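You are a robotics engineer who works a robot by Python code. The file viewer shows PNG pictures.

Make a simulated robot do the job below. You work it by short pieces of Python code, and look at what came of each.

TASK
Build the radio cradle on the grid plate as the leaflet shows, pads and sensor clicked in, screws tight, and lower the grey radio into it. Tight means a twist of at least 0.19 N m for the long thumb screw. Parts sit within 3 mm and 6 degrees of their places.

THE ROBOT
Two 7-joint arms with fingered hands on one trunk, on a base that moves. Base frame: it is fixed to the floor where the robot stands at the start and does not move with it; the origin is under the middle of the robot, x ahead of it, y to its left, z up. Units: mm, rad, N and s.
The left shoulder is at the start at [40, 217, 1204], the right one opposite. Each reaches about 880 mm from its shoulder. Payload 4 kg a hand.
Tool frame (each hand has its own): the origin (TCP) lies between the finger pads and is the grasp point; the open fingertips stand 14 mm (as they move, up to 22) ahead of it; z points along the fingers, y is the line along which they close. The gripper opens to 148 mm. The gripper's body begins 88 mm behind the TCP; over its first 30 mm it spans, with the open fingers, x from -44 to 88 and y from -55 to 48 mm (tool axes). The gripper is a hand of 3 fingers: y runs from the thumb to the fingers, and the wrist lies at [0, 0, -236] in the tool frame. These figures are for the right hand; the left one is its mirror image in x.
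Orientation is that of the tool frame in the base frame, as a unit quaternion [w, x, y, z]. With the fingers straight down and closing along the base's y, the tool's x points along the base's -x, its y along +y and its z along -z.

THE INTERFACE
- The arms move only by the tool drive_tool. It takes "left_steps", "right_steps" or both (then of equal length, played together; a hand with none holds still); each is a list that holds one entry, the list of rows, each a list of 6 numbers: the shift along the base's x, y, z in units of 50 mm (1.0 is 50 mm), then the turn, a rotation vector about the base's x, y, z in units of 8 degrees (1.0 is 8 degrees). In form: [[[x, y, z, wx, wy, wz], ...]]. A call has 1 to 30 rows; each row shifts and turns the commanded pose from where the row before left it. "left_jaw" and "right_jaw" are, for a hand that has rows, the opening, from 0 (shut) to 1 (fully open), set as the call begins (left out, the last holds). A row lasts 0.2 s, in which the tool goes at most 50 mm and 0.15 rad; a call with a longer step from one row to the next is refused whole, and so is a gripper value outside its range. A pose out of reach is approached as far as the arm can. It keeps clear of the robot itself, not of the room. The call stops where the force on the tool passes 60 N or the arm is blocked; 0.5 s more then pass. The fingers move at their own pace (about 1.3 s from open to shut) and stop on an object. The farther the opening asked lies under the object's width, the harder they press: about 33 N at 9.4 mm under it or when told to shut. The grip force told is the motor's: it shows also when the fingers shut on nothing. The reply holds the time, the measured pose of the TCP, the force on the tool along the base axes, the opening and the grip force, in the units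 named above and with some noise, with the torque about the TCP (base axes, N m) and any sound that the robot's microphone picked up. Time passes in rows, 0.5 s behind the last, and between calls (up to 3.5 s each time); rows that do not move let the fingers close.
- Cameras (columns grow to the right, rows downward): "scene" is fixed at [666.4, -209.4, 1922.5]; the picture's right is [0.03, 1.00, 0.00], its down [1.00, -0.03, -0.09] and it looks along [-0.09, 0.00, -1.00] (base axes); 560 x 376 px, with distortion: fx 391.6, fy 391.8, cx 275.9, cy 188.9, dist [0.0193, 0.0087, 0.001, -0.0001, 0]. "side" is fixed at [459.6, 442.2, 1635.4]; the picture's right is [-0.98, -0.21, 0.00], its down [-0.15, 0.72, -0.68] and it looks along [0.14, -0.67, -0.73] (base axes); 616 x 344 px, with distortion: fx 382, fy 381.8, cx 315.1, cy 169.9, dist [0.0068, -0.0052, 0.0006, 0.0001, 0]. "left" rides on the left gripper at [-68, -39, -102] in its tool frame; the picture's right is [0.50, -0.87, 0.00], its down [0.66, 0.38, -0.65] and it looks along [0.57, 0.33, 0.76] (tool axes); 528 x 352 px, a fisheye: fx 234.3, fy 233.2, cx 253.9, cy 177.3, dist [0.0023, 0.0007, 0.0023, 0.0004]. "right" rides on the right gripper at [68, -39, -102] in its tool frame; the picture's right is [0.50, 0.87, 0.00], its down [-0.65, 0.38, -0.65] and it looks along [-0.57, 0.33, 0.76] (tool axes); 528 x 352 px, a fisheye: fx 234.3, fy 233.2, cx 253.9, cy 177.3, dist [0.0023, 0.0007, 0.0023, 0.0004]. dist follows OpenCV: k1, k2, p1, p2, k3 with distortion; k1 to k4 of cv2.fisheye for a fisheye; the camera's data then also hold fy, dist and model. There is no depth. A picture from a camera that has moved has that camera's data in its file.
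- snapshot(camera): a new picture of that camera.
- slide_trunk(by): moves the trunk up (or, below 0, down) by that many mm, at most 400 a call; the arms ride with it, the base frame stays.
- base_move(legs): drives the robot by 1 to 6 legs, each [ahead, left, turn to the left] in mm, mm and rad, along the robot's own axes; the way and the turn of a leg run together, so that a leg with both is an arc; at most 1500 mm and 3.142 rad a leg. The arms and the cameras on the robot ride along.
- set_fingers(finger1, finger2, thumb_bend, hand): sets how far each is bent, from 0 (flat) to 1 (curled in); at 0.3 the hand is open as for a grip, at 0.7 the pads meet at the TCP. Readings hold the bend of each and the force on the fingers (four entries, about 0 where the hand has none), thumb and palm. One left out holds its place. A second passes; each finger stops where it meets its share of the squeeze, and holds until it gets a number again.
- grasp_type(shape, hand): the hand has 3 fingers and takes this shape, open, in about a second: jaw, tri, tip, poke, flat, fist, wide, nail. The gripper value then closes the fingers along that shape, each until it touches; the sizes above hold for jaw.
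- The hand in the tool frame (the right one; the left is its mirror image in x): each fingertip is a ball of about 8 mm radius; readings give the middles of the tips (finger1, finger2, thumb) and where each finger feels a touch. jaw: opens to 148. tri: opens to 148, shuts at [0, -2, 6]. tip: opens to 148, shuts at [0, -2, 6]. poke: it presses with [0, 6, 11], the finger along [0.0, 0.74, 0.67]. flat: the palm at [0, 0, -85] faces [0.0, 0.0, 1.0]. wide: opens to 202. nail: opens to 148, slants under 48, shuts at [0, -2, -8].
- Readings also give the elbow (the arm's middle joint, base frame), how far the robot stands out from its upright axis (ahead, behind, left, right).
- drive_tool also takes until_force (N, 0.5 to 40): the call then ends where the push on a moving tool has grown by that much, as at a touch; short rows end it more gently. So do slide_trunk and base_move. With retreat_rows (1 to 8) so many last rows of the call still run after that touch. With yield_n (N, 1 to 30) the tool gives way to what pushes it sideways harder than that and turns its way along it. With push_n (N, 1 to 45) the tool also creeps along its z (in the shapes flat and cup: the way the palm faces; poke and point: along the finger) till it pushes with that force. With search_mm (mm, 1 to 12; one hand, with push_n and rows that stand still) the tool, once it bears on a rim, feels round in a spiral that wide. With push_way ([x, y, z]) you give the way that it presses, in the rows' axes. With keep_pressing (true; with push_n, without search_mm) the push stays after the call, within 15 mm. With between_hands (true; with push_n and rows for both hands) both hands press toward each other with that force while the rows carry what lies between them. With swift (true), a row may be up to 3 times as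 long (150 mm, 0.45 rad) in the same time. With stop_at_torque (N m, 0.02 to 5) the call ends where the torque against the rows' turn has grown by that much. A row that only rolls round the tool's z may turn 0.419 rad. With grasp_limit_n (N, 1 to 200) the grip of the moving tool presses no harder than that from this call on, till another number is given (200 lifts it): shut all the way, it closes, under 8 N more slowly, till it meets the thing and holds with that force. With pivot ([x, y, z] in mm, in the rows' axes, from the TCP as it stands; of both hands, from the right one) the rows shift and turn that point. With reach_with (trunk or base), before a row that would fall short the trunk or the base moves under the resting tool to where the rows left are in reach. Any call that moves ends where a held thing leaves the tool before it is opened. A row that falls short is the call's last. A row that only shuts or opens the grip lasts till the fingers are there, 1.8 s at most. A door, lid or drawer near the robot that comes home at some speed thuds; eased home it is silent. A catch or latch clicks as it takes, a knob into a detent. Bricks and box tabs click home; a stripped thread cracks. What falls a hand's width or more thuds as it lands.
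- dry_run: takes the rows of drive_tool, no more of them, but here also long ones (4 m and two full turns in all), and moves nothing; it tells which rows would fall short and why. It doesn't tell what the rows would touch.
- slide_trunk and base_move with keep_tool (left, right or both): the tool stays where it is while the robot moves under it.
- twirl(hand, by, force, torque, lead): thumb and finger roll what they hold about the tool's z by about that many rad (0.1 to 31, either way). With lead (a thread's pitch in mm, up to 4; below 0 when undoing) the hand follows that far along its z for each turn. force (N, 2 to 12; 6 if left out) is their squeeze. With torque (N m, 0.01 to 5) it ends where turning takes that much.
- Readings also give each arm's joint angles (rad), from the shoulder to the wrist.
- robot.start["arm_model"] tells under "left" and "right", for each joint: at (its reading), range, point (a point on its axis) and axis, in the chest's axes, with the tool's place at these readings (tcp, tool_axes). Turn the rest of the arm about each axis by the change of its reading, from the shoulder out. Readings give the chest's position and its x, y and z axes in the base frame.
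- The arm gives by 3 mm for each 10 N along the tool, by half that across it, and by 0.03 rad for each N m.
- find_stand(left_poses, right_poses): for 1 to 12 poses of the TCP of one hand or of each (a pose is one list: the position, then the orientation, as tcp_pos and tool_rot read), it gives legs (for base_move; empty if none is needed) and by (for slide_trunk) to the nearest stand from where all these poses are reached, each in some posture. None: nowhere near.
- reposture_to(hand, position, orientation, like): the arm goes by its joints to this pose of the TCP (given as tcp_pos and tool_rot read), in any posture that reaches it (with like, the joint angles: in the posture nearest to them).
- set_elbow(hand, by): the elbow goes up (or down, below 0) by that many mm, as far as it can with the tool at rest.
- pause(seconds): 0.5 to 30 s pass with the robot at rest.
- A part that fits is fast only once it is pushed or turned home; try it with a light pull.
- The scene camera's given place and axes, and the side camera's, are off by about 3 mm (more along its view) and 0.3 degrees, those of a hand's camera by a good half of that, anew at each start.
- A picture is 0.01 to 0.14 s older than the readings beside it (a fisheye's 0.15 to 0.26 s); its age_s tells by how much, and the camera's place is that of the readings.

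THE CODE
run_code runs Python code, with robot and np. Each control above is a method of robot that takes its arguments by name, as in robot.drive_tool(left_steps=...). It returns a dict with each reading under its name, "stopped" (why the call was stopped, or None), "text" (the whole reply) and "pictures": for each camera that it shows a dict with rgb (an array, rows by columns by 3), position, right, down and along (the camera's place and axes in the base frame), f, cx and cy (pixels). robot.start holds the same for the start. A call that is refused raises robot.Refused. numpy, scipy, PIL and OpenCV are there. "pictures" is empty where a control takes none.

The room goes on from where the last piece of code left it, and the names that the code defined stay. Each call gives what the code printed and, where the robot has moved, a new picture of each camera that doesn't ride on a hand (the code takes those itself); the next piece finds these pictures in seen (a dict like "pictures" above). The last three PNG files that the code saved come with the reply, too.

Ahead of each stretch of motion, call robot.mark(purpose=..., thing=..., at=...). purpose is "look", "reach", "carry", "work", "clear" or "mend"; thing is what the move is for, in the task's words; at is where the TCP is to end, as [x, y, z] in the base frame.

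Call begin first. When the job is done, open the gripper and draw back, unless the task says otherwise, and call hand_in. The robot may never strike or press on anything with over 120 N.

Request:
begin()

```text
The code runs in /workdir/runs/start0.
clock: 0.0
left_tcp_pos: [465.9, 202.4, 1133.9]
left_tool_rot: [-0.001, 0.0, 1.0, 0.0]
left_force: [0.0, -0.6, 0.6]
left_torque: [0.04, -0.01, -0.01]
left_width: 147.9
left_gripper_force: 0.0
left_shape: jaw
left_bend: [0.3, 0.3, 0.3]
left_finger forces: [0.0, 0.0, 0.1, 0.1, 0.0, 0.0]
left_fingertips: [[-70.6, 41.2, 5.7], [71.0, 41.2, 6.0], [0.7, -81.9, 5.5]]
left_joint angles: [1.901, 0.712, -1.496, 1.796, -2.065, 2.246, -1.248]
left_elbow: [317.3, 435.0, 1301.0]
right_tcp_pos: [399.3, -212.2, 1098.9]
right_tool_rot: [-0.002, 0.0, 1.0, 0.0]
right_force: [-0.5, -0.7, -0.8]
right_torque: [-0.02, 0.01, 0.0]
right_width: 147.9
right_gripper_force: 0.2
right_shape: jaw
right_bend: [0.3, 0.3, 0.3]
right_finger forces: [0.1, 0.1, 0.1, 0.0, 0.0, 0.1]
right_fingertips: [[70.4, 42.1, 5.4], [-70.6, 41.4, 6.2], [0.3, -81.7, 6.3]]
right_joint angles: [1.712, 0.815, -1.278, 2.105, -2.159, 2.356, 2.037]
right_elbow: [308.6, -464.1, 1253.2]
trunk travel left (down, up): [-375.0, 131.0]
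robot x, y, heading: [-0.7, 1.7, -0.001]
stands out: [561.0, 276.0, 500.0, 534.0]
chest position: [4.4, 0.7, 1203.3]
chest axes: [[1.0, 0.0, -0.0044], [0.0, 1.0, 0.0002], [0.0044, -0.0002, 1.0]]
at 0 s; pictures: scene, side
```

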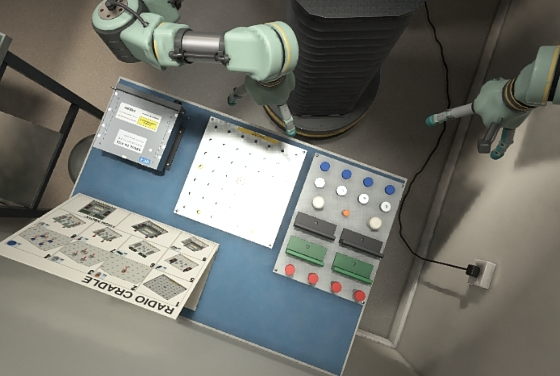

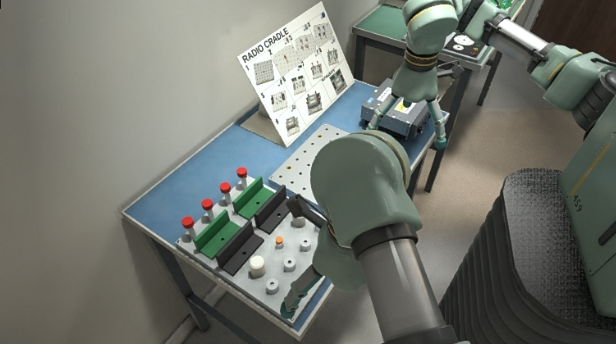

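```python
import cv2, os
from PIL import Image
print(robot.start.keys())
P={}
for c in ['scene','side','left','right']:
    r=robot.snapshot(camera=c)
    p=r['pictures'][c]; P[c]=p
    print(c,{k:(v if k!='rgb' else v.shape) for k,v in p.items()})
def save(img,name,s=2,crop=None):
    if crop is not None:
        x0,y0,x1,y1=crop; img=img[y0:y1,x0:x1]
    im=cv2.resize(np.ascontiguousarray(img),None,fx=s,fy=s,interpolation=cv2.INTER_CUBIC)
    Image.fromarray(im).save(name)
save(P['scene']['rgb'],'a.png',3)
save(P['left']['rgb'],'b.png',2)
save(P['right']['rgb'],'c.png',2)
print(robot.start['arm_model'])
```

```text
dict_keys(['stopped', 'text', 'clock', 'left_tcp_pos', 'left_tool_rot', 'left_force', 'left_torque', 'left_width', 'left_gripper_force', 'left_shape', 'left_bend', 'left_finger forces', 'left_fingertips', 'left_joint angles', 'left_elbow', 'right_tcp_pos', 'right_tool_rot', 'right_force', 'right_torque', 'right_width', 'right_gripper_force', 'right_shape', 'right_bend', 'right_finger forces', 'right_fingertips', 'right_joint angles', 'right_elbow', 'trunk travel left (down, up)', 'robot x, y, heading', 'stands out', 'chest position', 'chest axes', 'pictures', 'arm_model'])
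scene {'position': array([ 666.4, -209.4, 1922.5]), 'right': array([0.0273, 0.9996, 0.    ]), 'down': array([ 0.9951, -0.0272, -0.0947]), 'along': array([-0.0947,  0.0026, -0.9955]), 'f': 391.6, 'cx': 275.9, 'cy': 188.9, 'fy': 391.8, 'dist': array([ 0.0193,  0.0087,  0.001 , -0.0001,  0.    ]), 'model': 'radial', 'age_s': 0.09, 'rgb': (376, 560, 3)}
side {'position': array([ 459.6,  442.2, 1635.4]), 'right': array([-0.9781, -0.2083,  0.    ]), 'down': array([-0.1523,  0.7152, -0.6821]), 'along': array([ 0.1421, -0.6672, -0.7312]), 'f': 382.0, 'cx': 315.1, 'cy': 169.9, 'fy': 381.8, 'dist': array([ 0.0068, -0.0052,  0.0006,  0.0001,  0.    ]), 'model': 'radial', 'age_s': 0.105, 'rgb': (344, 616, 3)}
left {'position': array([ 533.1,  163.1, 1235.7]), 'right': array([-4.993e-01, -8.665e-01,  8.000e-04]), 'down': array([-0.6548,  0.378 ,  0.6544]), 'along': array([-0.5674,  0.3263, -0.756 ]), 'f': 234.3, 'cx': 253.9, 'cy': 177.3, 'fy': 233.2, 'dist': array([0.0023, 0.0007, 0.0023, 0.0004]), 'model': 'fisheye', 'age_s': 0.193, 'rgb': (352, 528, 3)}
right {'position': array([ 332.6, -252.4, 1201.1]), 'right': array([-4.999e-01,  8.661e-01,  3.000e-04]), 'down': array([0.6558, 0.3782, 0.6533]), 'along': array([ 0.5657,  0.3267, -0.7571]), 'f': 234.3, 'cx': 253.9, 'cy': 177.3, 'fy': 233.2, 'dist': array([0.0023, 0.0007, 0.0023, 0.0004]), 'model': 'fisheye', 'age_s': 0.243, 'rgb': (352, 528, 3)}
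{'left': {'at': [1.90119, 0.71192, -1.49592, 1.79577, -2.06472, 2.24641, -1.24826], 'range': [[-1.15192, 2.96706], [-0.40143, 2.56563], [-2.56563, 2.56563], [0.03491, 2.51327], [-2.86234, 2.86234], [-2.86234, 2.86234], [-3.00197, 3.00197]], 'point': [[34.7, 146.6, 1.0], [34.7, 216.7, 0.9], [113.1, 288.3, 28.2], [313.7, 432.6, 100.3], [375.6, 368.3, 129.3], [454.2, 201.8, 171.2], [454.6, 201.8, 116.2]], 'axis': [[0.0, -1.0, 0.0002], [-0.3285, 0.0001, 0.9445], [-0.7151, -0.6533, -0.2486], [0.3737, -0.0567, -0.9258], [-0.4162, 0.8817, -0.222], [0.2703, 0.8214, 0.5023], [-0.0078, 0.0, 1.0]], 'slides': [False, False, False, False, False, False, False], 'tcp': [456.1, 201.8, -64.5], 'tool_axes': [[-1.0, -0.0003, -0.0078], [-0.0003, 1.0, 0.0], [0.0078, 0.0, -1.0]]}, 'right': {'at': [1.71304, 0.81542, -1.27828, 2.10487, -2.15845, 2.35707, 2.03645], 'range': [[-1.15192, 2.96706], [-0.40143, 2.56563], [-2.56563, 2.56563], [0.03491, 2.51327], [-2.86234, 2.86234], [-2.86234, 2.86234], [-3.00197, 3.00197]], 'point': [[34.7, -146.2, 1.0], [34.7, -216.4, 1.0], [109.0, -296.1, 12.0], [301.9, -462.5, 49.3], [348.2, -388.2, 82.9], [388.2, -211.4, 136.1], [388.7, -211.4, 81.1]], 'axis': [[0.0, -1.0, 0.0002], [0.1461, -0.0002, -0.9893], [0.6782, -0.728, 0.1002], [-0.3476, -0.1976, 0.9166], [0.2121, 0.9357, 0.2821], [-0.3853, 0.7736, -0.5031], [0.0076, 0.0, -1.0]], 'slides': [False, False, False, False, False, False, False], 'tcp': [390.0, -211.4, -99.5], 'tool_axes': [[-1.0, -0.0003, -0.0076], [-0.0003, 1.0, 0.0], [0.0076, 0.0, -1.0]]}}
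at 0 s; pictures: a.png, b.png, c.png
```

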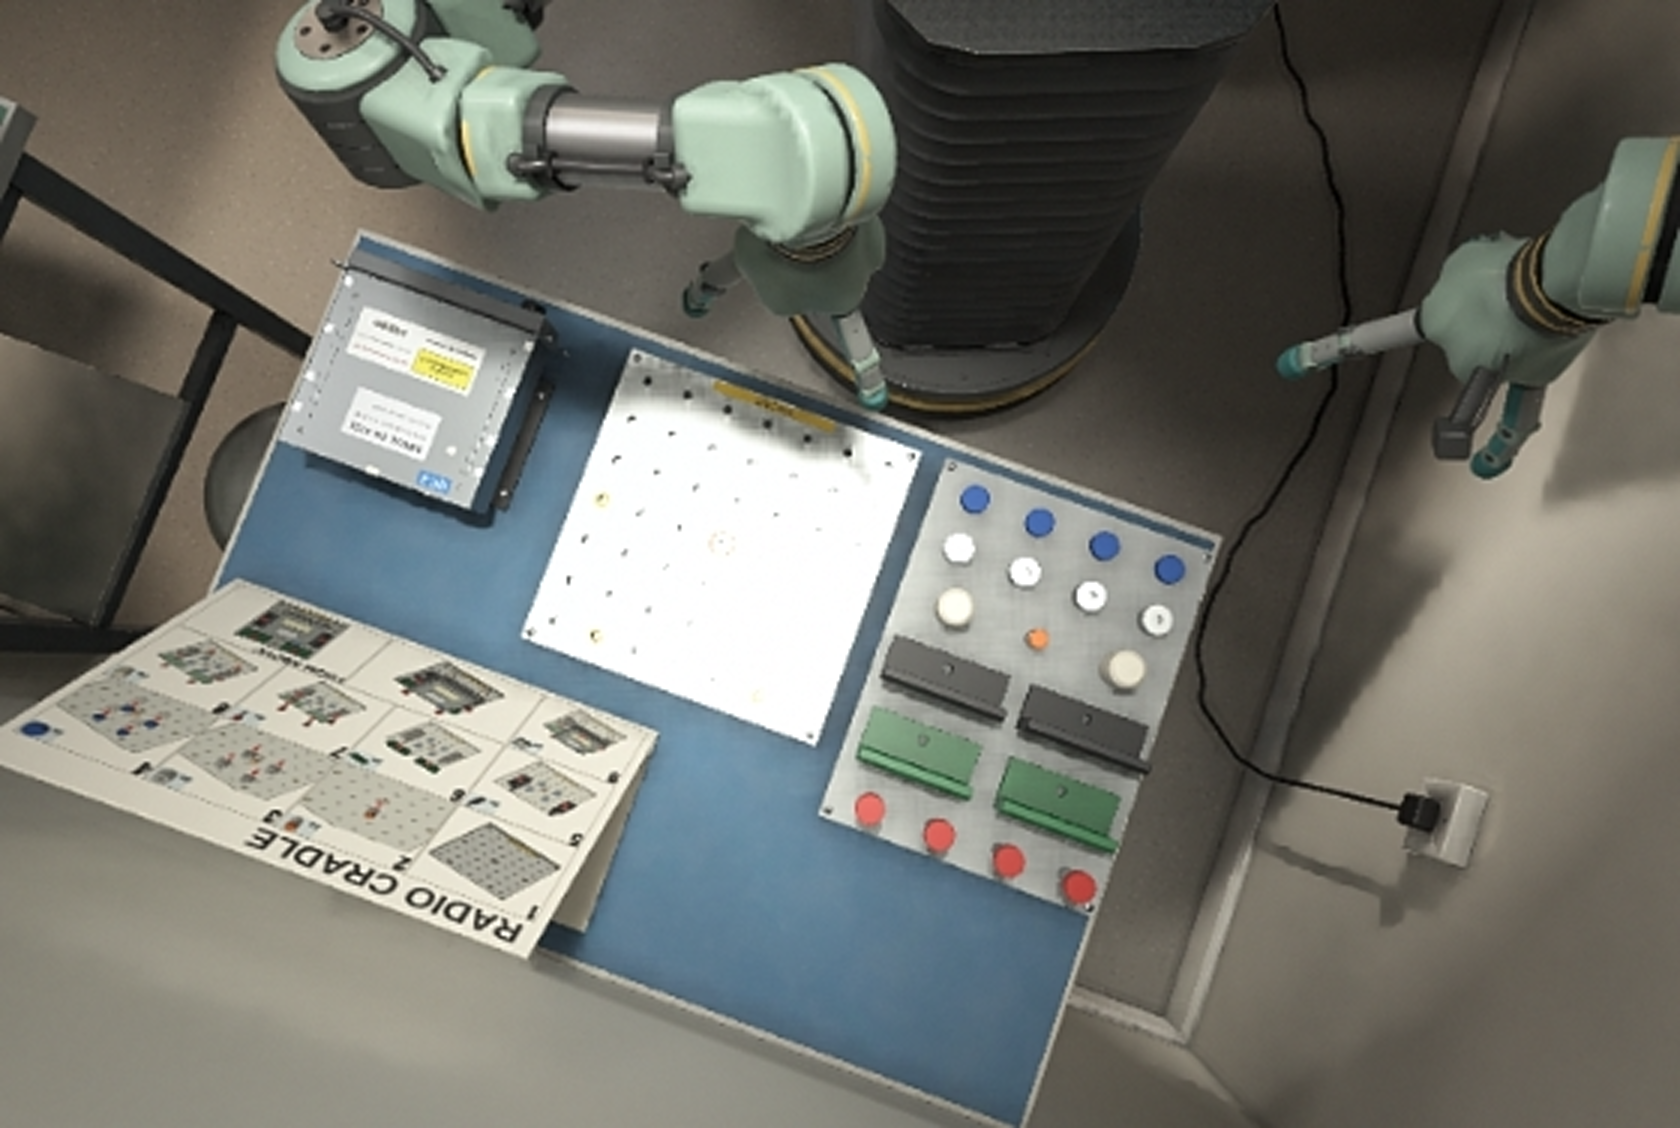

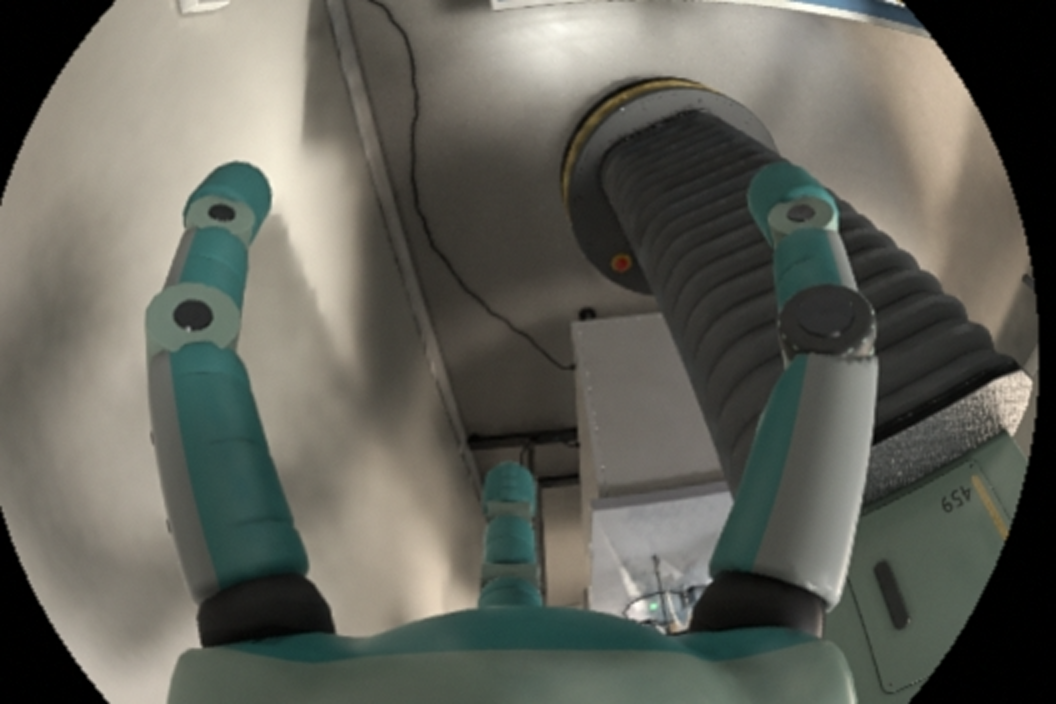

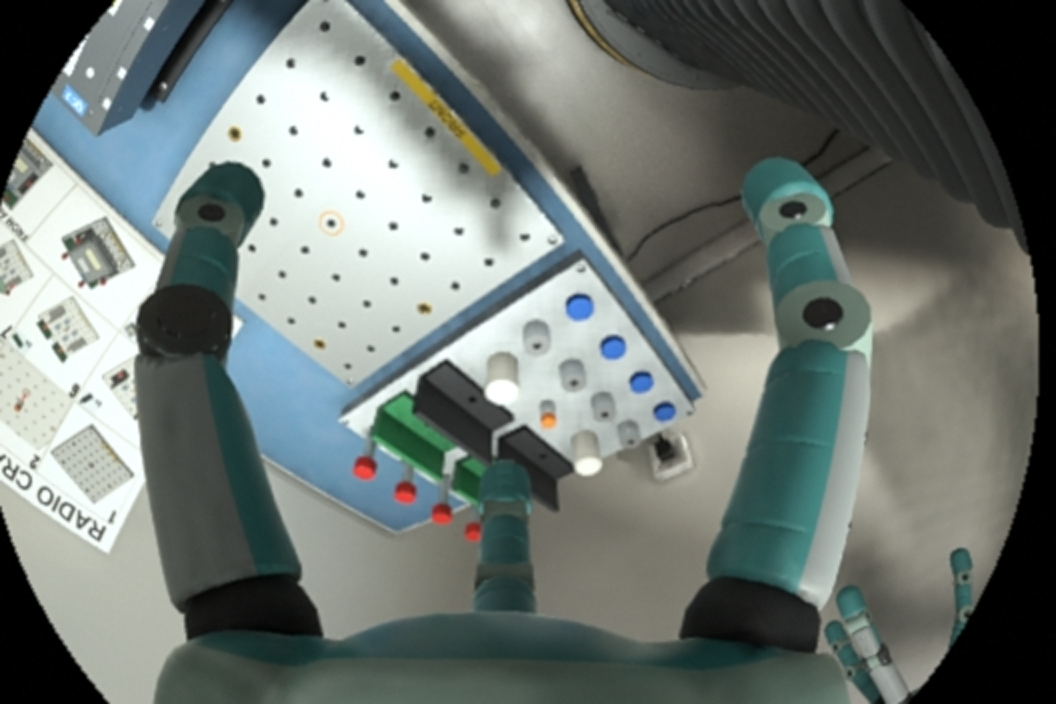

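```python
def avg(c,n=8):
    acc=None
    for i in range(n):
        p=robot.snapshot(camera=c)['pictures'][c]
        acc=p['rgb'].astype(float) if acc is None else acc+p['rgb']
    p=dict(p); p['rgb']=(acc/n).round().astype(np.uint8); return p
S0=avg('scene'); D0=avg('side'); R0=avg('right')
save(np.rot90(S0['rgb'][185:330,0:230],2),'a.png',7)
save(D0['rgb'],'b.png',8,(225,0,375,155))
save(D0['rgb'],'c.png',7,(165,150,340,325))
```

```text
at 0 s; pictures: a.png, b.png, c.png
```

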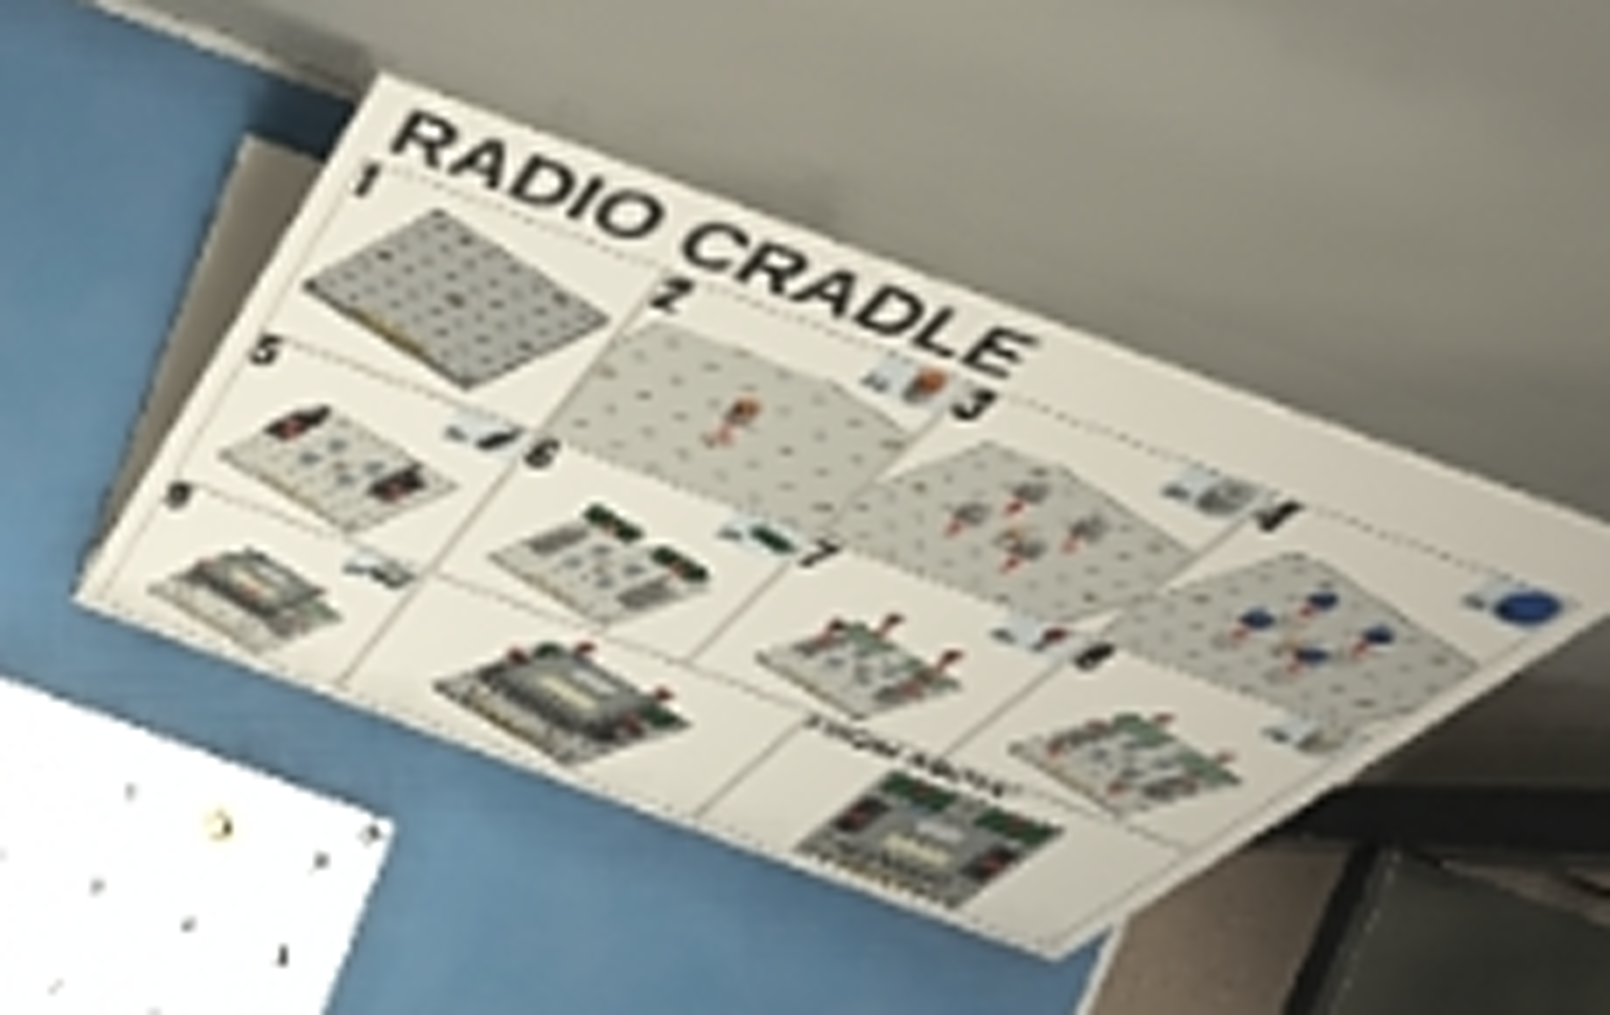

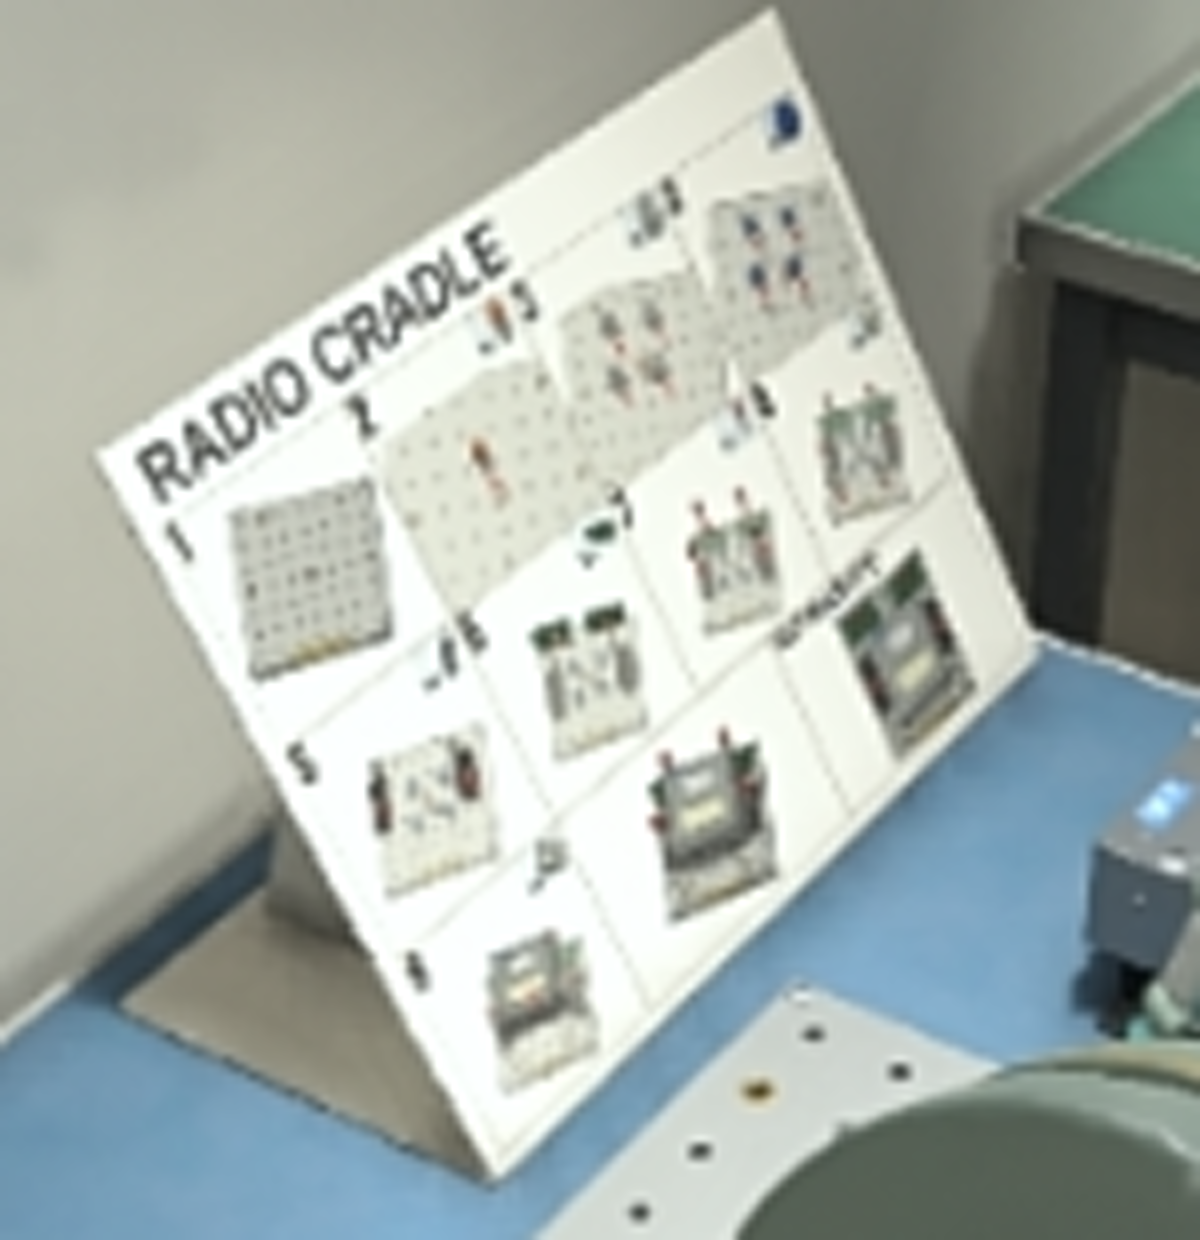

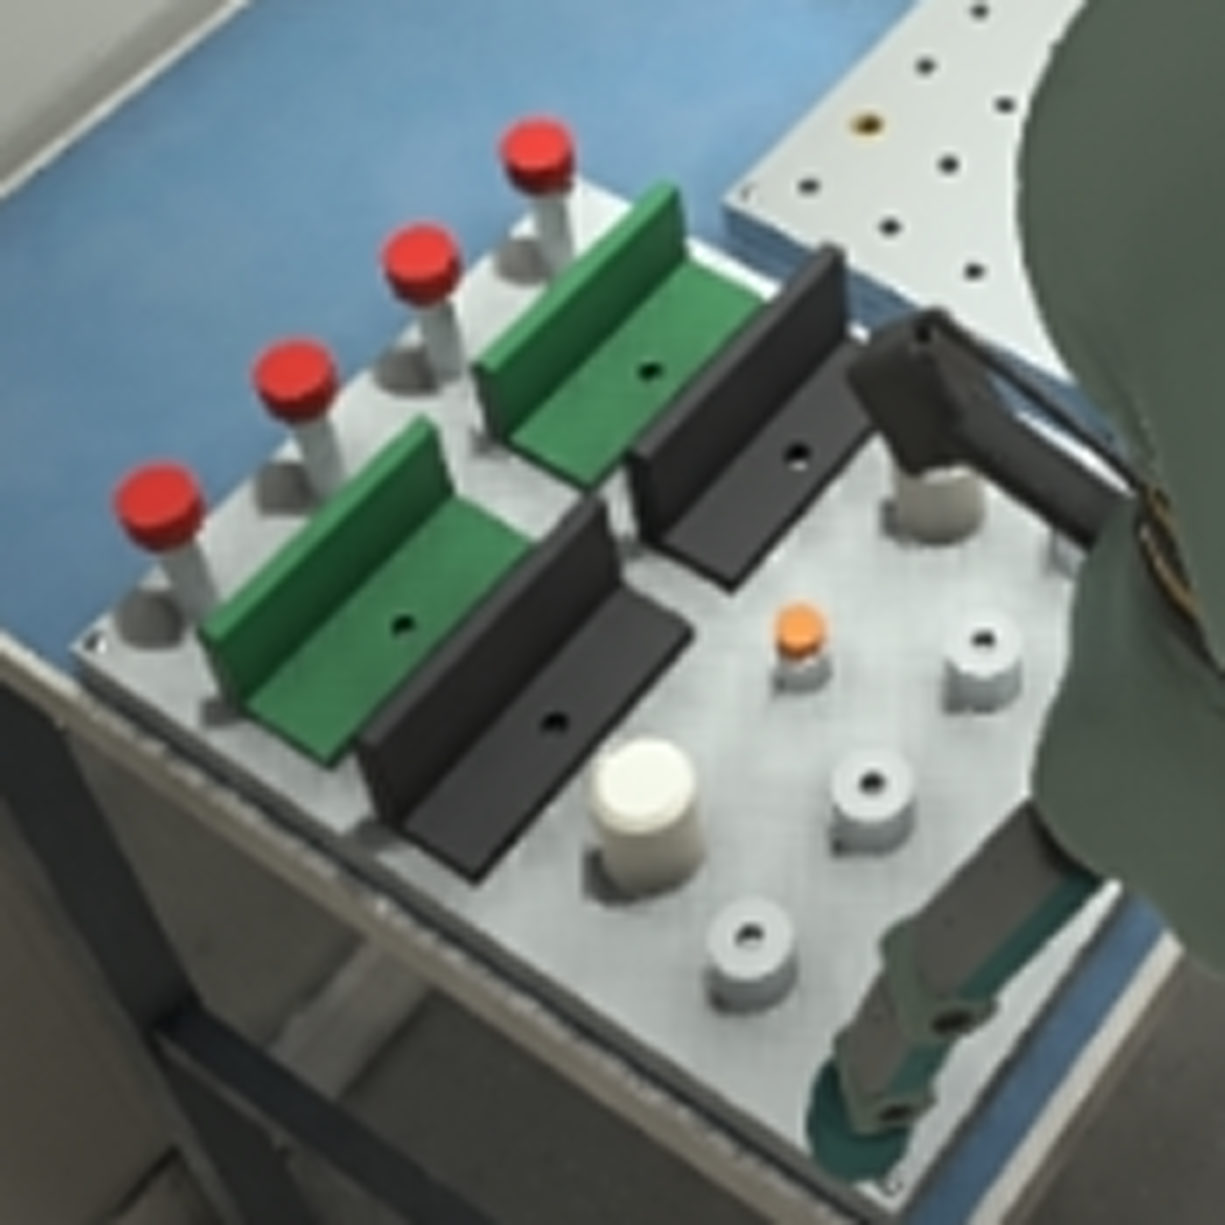

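```python
from scipy.spatial.transform import Rotation as Rot
from scipy.optimize import least_squares
np.set_printoptions(precision=2,suppress=True,linewidth=160)
def Kd(p): return np.array([[p['f'],0,p['cx']],[0,p['fy'],p['cy']],[0,0,1.]]), np.array(p['dist'],float)
def Rc(p):
    M=np.array([p['right'],p['down'],p['along']],float)
    u,s,vt=np.linalg.svd(M); return u@vt
def proj(p,X):
    X=np.atleast_2d(np.array(X,float)); Y=(X-p['position'])@Rc(p).T
    K,d=Kd(p)
    if p['model']=='fisheye':
        r=np.hypot(Y[:,0],Y[:,1])+1e-12; th=np.arctan2(r,Y[:,2])
        td=th*(1+d[0]*th**2+d[1]*th**4+d[2]*th**6+d[3]*th**8)
        x=Y[:,0]/r*td; y=Y[:,1]/r*td
    else:
        a=Y[:,0]/Y[:,2]; b=Y[:,1]/Y[:,2]; r2=a*a+b*b
        k=1+d[0]*r2+d[1]*r2**2+d[4]*r2**3
        x=a*k+2*d[2]*a*b+d[3]*(r2+2*a*a); y=b*k+d[2]*(r2+2*b*b)+2*d[3]*a*b
    return np.c_[K[0,0]*x+K[0,2],K[1,1]*y+K[1,2]]
def ray(p,uv):
    uv=np.atleast_2d(np.array(uv,float)); K,d=Kd(p)
    if p['model']=='fisheye':
        x=(uv[:,0]-K[0,2])/K[0,0]; y=(uv[:,1]-K[1,2])/K[1,1]; td=np.hypot(x,y)+1e-12; th=td.copy()
        for i in range(20): th=td/(1+d[0]*th**2+d[1]*th**4+d[2]*th**6+d[3]*th**8)
        v=np.c_[x/td*np.sin(th),y/td*np.sin(th),np.cos(th)]
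    else:
        n=cv2.undistortPoints(uv.reshape(-1,1,2),K,d).reshape(-1,2); v=np.c_[n,np.ones(len(n))]
        v/=np.linalg.norm(v,axis=1)[:,None]
    return v@Rc(p)
def onz(p,uv,z):
    v=ray(p,uv); t=(z-p['position'][2])/v[:,2]; return p['position']+v*t[:,None]
def tri(*obs):
    A=np.zeros((3,3)); b=np.zeros(3)
    for p,uv in obs:
        v=ray(p,uv)[0]; M=np.eye(3)-np.outer(v,v); A+=M; b+=M@p['position']
    X=np.linalg.solve(A,b)
    return X,[np.linalg.norm(proj(p,X)[0]-uv).round(2) for p,uv in obs]
def px(u,v,s,x0=0,y0=0): return np.array([(u+.5)/s-.5+x0,(v+.5)/s-.5+y0])
sc=lambda u,v:px(u,v,3); sd=lambda u,v:px(u,v,7,165,150); sl=lambda u,v:px(u,v,8,225,0); rr=lambda u,v:px(u,v,2)
print('brass far left',tri((S0,sc(757,696)),(D0,sd(868,124)),(R0,rr(319,344))))
print('brass far right',tri((S0,sc(596,636)),(D0,sl(758,1090))))
print('orange',tri((S0,sc(1038,638)),(D0,sd(800,628)),(R0,rr(548,421))))
for a,b,c in [((870,808),(537,148),(364,468)),((939,834),(421,255),(405,493)),((1009,860),(295,371),(442,515)),((1079,886),(158,497),(473,533))]:
    print('red',tri((S0,sc(*a)),(D0,sd(*b)),(R0,rr(*c))))
print('white',tri((S0,sc(1127,669)),(D0,sd(644,783)),(R0,rr(587,465))))
for a,b in [((1027,572),(983,640)),((1092,595),(871,783)),((1158,619),(749,934))]:
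    print('spacer',tri((S0,sc(*a)),(D0,sd(*b))))
for a,b in [((923,740),(650,371)),((1062,791),(403,625)),((948,669),(796,454)),((1087,719),(554,722))]:
    print('bracket hole',tri((S0,sc(*a)),(D0,sd(*b))))
LF=[]
for a,b in [((529,958),(97,455)),((658,733),(497,1180)),((237,579),(1043,645))]:
    X=tri((S0,sc(*a)),(D0,sl(*b))); print('leaflet',X); LF.append(X[0])
save(S0['rgb'],'a.png',8,(265,140,415,315))
save(R0['rgb'],'b.png',5,(60,0,370,280))
save(S0['rgb'],'c.png',10,(80,65,200,185))
```

```text
brass far left (array([ 684.36, -275.21,  844.43]), [np.float64(1.8), np.float64(1.84), np.float64(0.75)])
brass far right (array([ 625.27, -418.98,  849.76]), [np.float64(1.63), np.float64(1.45)])
orange (array([640.24, -22.38, 869.52]), [np.float64(2.2), np.float64(2.15), np.float64(1.24)])
red (array([ 781.46, -178.8 ,  906.91]), [np.float64(2.3), np.float64(2.53), np.float64(1.29)])
red (array([ 804.58, -120.42,  906.84]), [np.float64(2.22), np.float64(2.56), np.float64(1.06)])
red (array([827.67, -61.7 , 907.31]), [np.float64(2.23), np.float64(2.61), np.float64(0.91)])
red (array([851.58,  -4.11, 906.45]), [np.float64(2.62), np.float64(2.74), np.float64(1.25)])
white (array([669.75,  51.61, 884.31]), [np.float64(2.2), np.float64(1.99), np.float64(1.34)])
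spacer (array([579.42, -27.99, 874.19]), [np.float64(1.58), np.float64(1.82)])
spacer (array([602.03,  29.83, 872.3 ]), [np.float64(1.82), np.float64(2.19)])
spacer (array([625.15,  87.64, 872.72]), [np.float64(1.9), np.float64(2.37)])
bracket hole (array([ 727.14, -124.62,  858.44]), [np.float64(1.86), np.float64(1.93)])
bracket hole (array([775.16,  -2.19, 859.05]), [np.float64(1.88), np.float64(2.1)])
bracket hole (array([664.48, -99.89, 857.96]), [np.float64(1.84), np.float64(1.98)])
bracket hole (array([712.3 ,  23.03, 859.63]), [np.float64(1.88), np.float64(2.18)])
leaflet (array([ 854.08, -418.47, 1092.35]), [np.float64(2.09), np.float64(1.59)])
leaflet (array([ 715.24, -365.85,  833.55]), [np.float64(1.72), np.float64(1.55)])
leaflet (array([ 562.05, -748.11,  843.43]), [np.float64(1.12), np.float64(0.85)])
at 0 s; pictures: a.png, b.png, c.png
```

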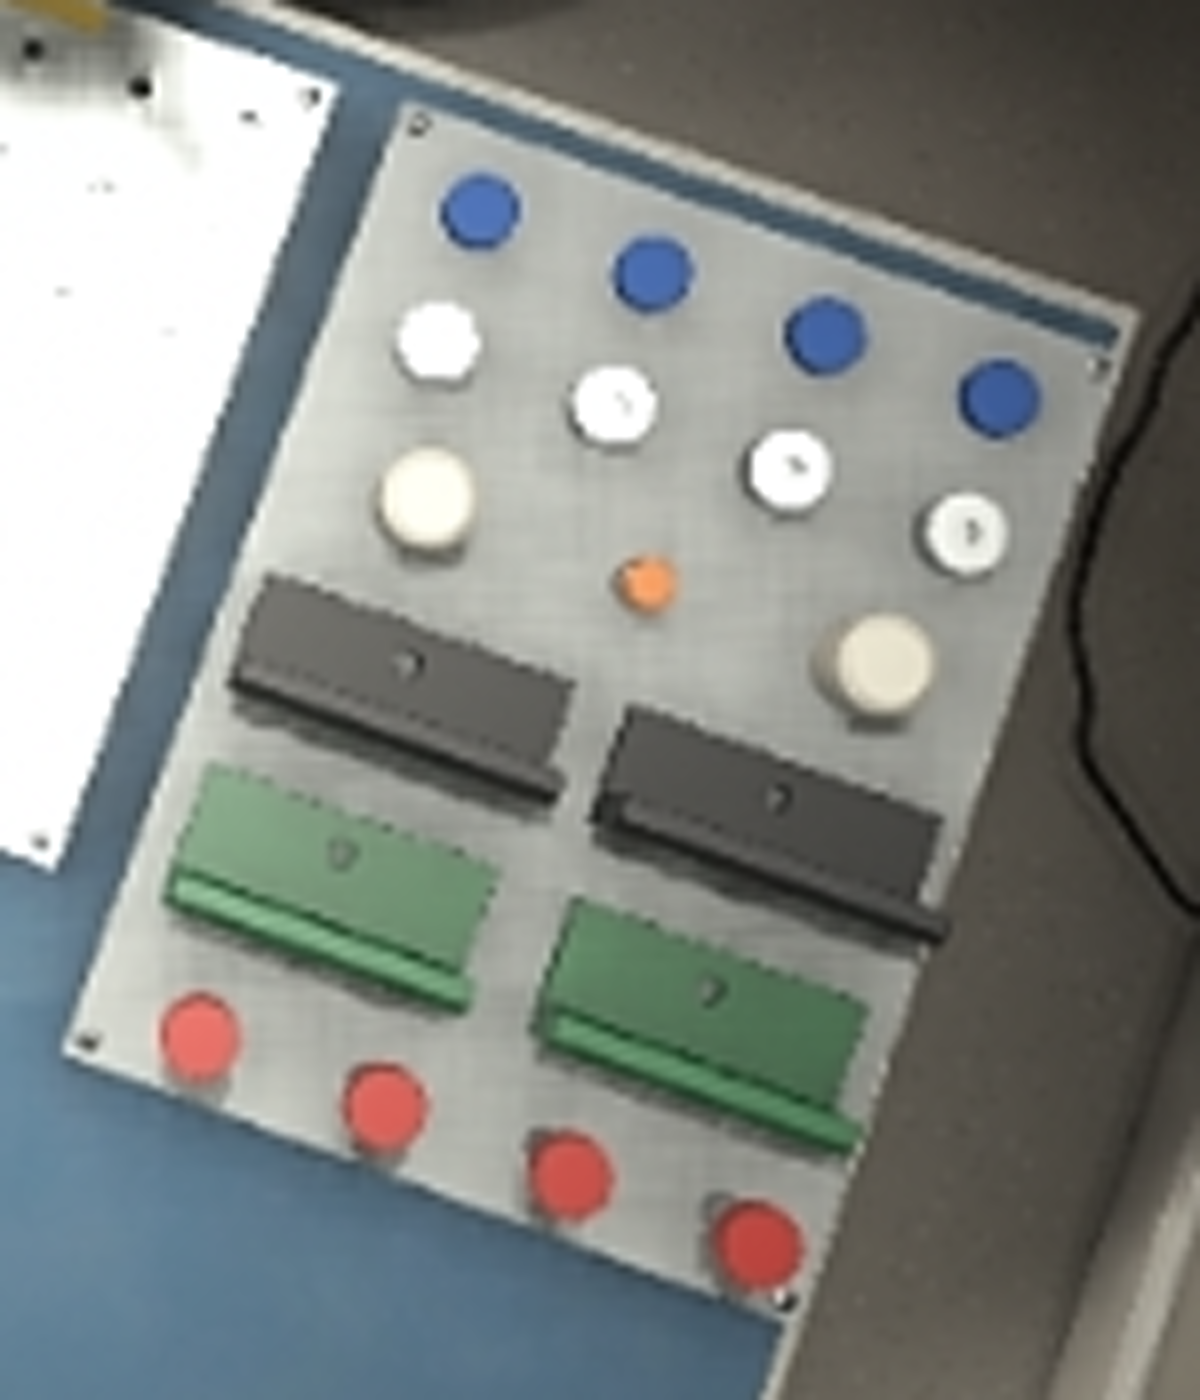

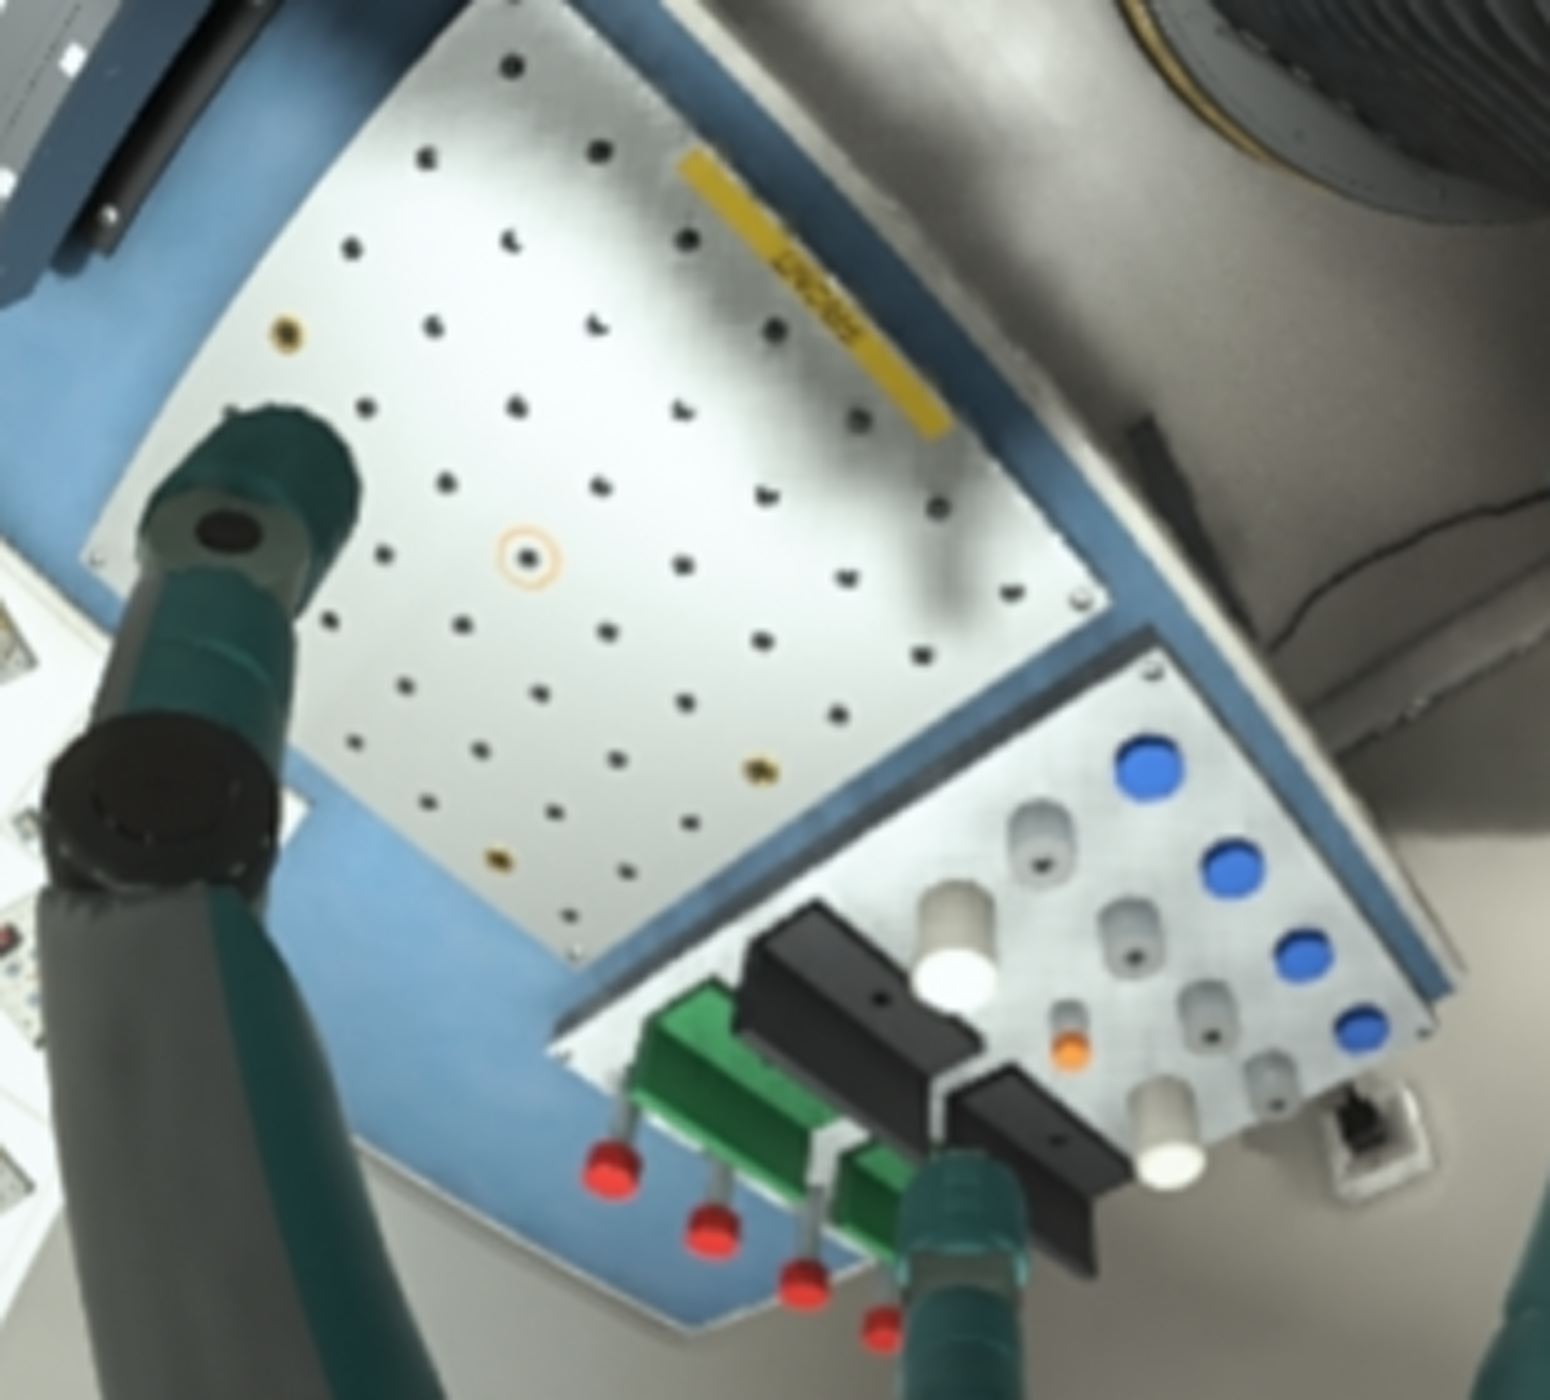

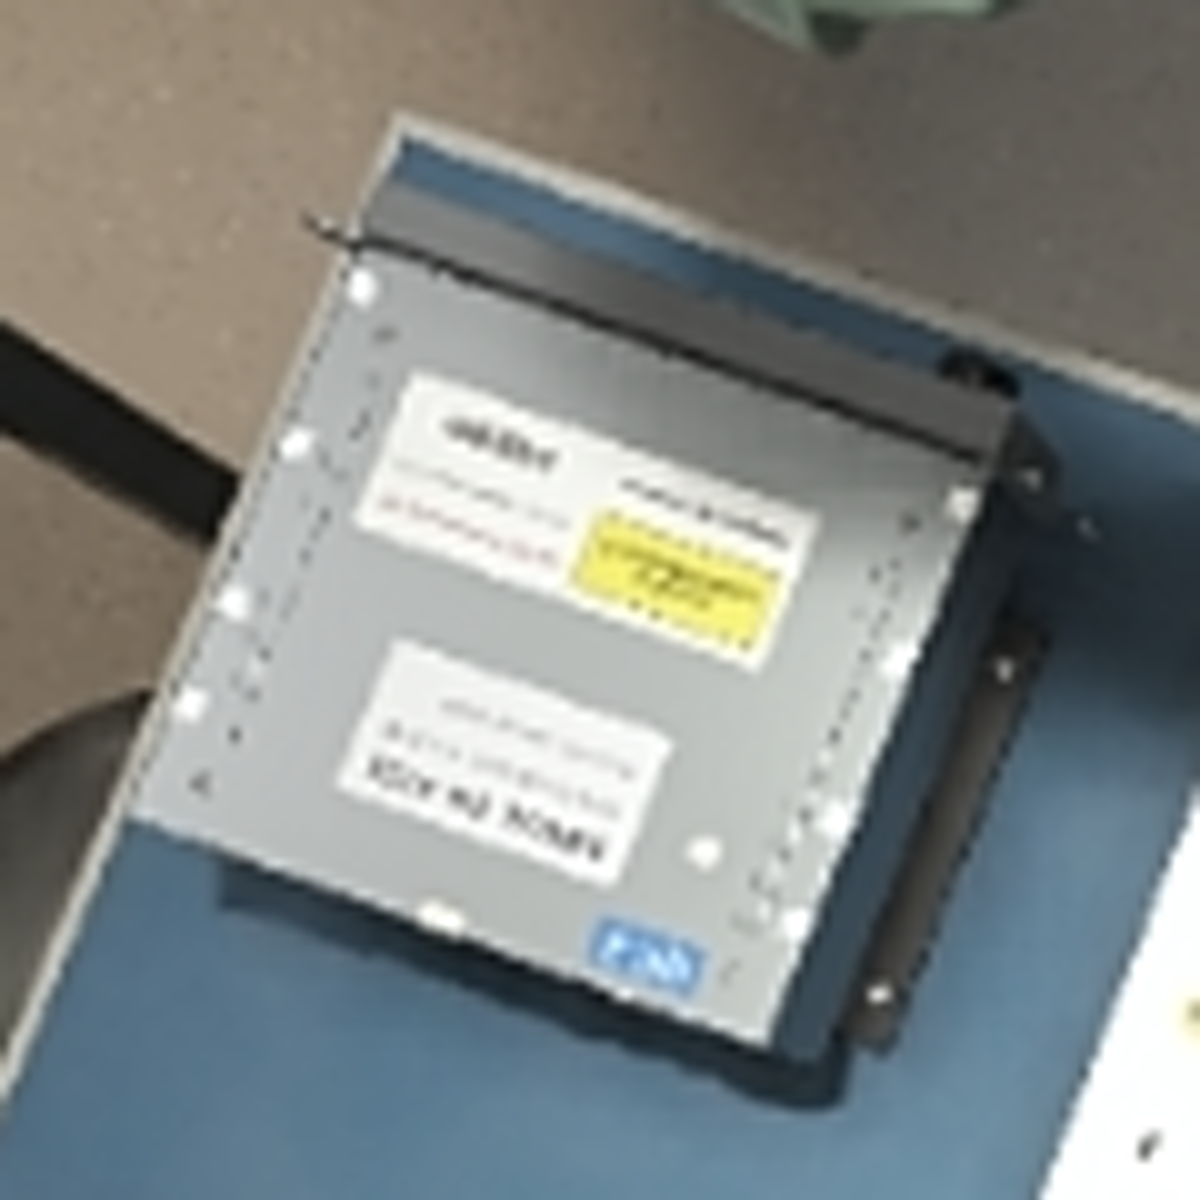

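```python
rb=lambda u,v:px(u,v,5,60,0)
# (i: depth index -3..3 away from robot, j: left index)
H0={(-3,-3):(512,66),(-3,-2):(599,151),(-3,-1):(687,240),(-3,0):(775,330),(-3,1):(860,419),(-3,2):(938,508),(-3,3):(1012,592),
(-2,-3):(427,158),(-2,-2):(511,241),(-2,-1):(596,325),(-2,0):(682,411),(-2,1):(766,496),(-2,2):(847,577),(-2,3):(922,655),
(-1,-3):(352,248),(-1,-2):(433,327),(-1,-1):(517,407),(-1,0):(601,486),(-1,1):(683,565),(-1,2):(763,641),(-1,3):(838,714),
(0,-3):(287,334),(0,-2):(366,407),(0,-1):(446,483),(0,0):(528,558),(0,1):(608,631),(0,2):(686,703),(0,3):(761,771),
(1,-1):(384,554),(1,0):(463,625),(1,1):(540,693),(1,2):(617,760),(1,3):(691,822),
(2,-1):(330,621),(2,0):(405,686),(2,1):(481,750),(2,2):(555,812),(2,3):(627,871),(3,0):(355,742),(3,1):(428,803),(3,2):(499,860),(3,3):(570,915)}
ij=np.array(list(H0.keys()),float); uv=np.array([rb(*v) for v in H0.values()])
def grid(q,ij,pitch=40.):
    c,s=np.cos(q[3]),np.sin(q[3]); return np.c_[q[0]+pitch*(ij[:,0]*c-ij[:,1]*s),q[1]+pitch*(ij[:,0]*s+ij[:,1]*c),np.full(len(ij),q[2])]
for pitch in (38,39,40):
    f=least_squares(lambda q:(proj(R0,grid(q,ij,pitch))-uv).ravel(),[590,-325,845,-0.38]); print(pitch,f.x,np.degrees(f.x[3]),f.fun.std())
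ijs=np.array([(-3,-3),(-3,-2),(-3,-1),(-3,0),(-3,1),(-3,2),(0,-3),(3,-2),(3,2),(0,0),(3,-3)],float)
uvs=np.array([sc(*a) for a in [(647,381),(687,395),(727,409),(767,424),(807,438),(848,453),(601,498),(596,636),(757,696),(722,543),(553,621)]])
for pitch in (38,39,40):
    g=least_squares(lambda q:(proj(S0,grid(q,ijs,pitch))-uvs).ravel(),[590,-325,845,-0.38]); print(pitch,g.x,np.degrees(g.x[3]),g.fun.std())
save(D0['rgb'],'a.png',3)
save(D0['rgb'],'b.png',9,(345,60,465,200))
```

```text
38 [ 536.96 -304.14  857.37   -0.38] -21.524658113386646 0.1288132218852208
39 [ 542.34 -305.5   848.32   -0.38] -21.52465811336256 0.12881322188890507
40 [ 547.71 -306.87  839.28   -0.38] -21.524658114607316 0.12881322189137256
38 [ 544.68 -300.04  895.06   -0.38] -21.675699579326302 0.18656826701173448
39 [ 541.47 -302.42  868.02   -0.38] -21.67569957437493 0.18656826701261953
40 [ 538.27 -304.81  840.98   -0.38] -21.67569957702369 0.1865682670124749
at 0 s; pictures: a.png, b.png
```

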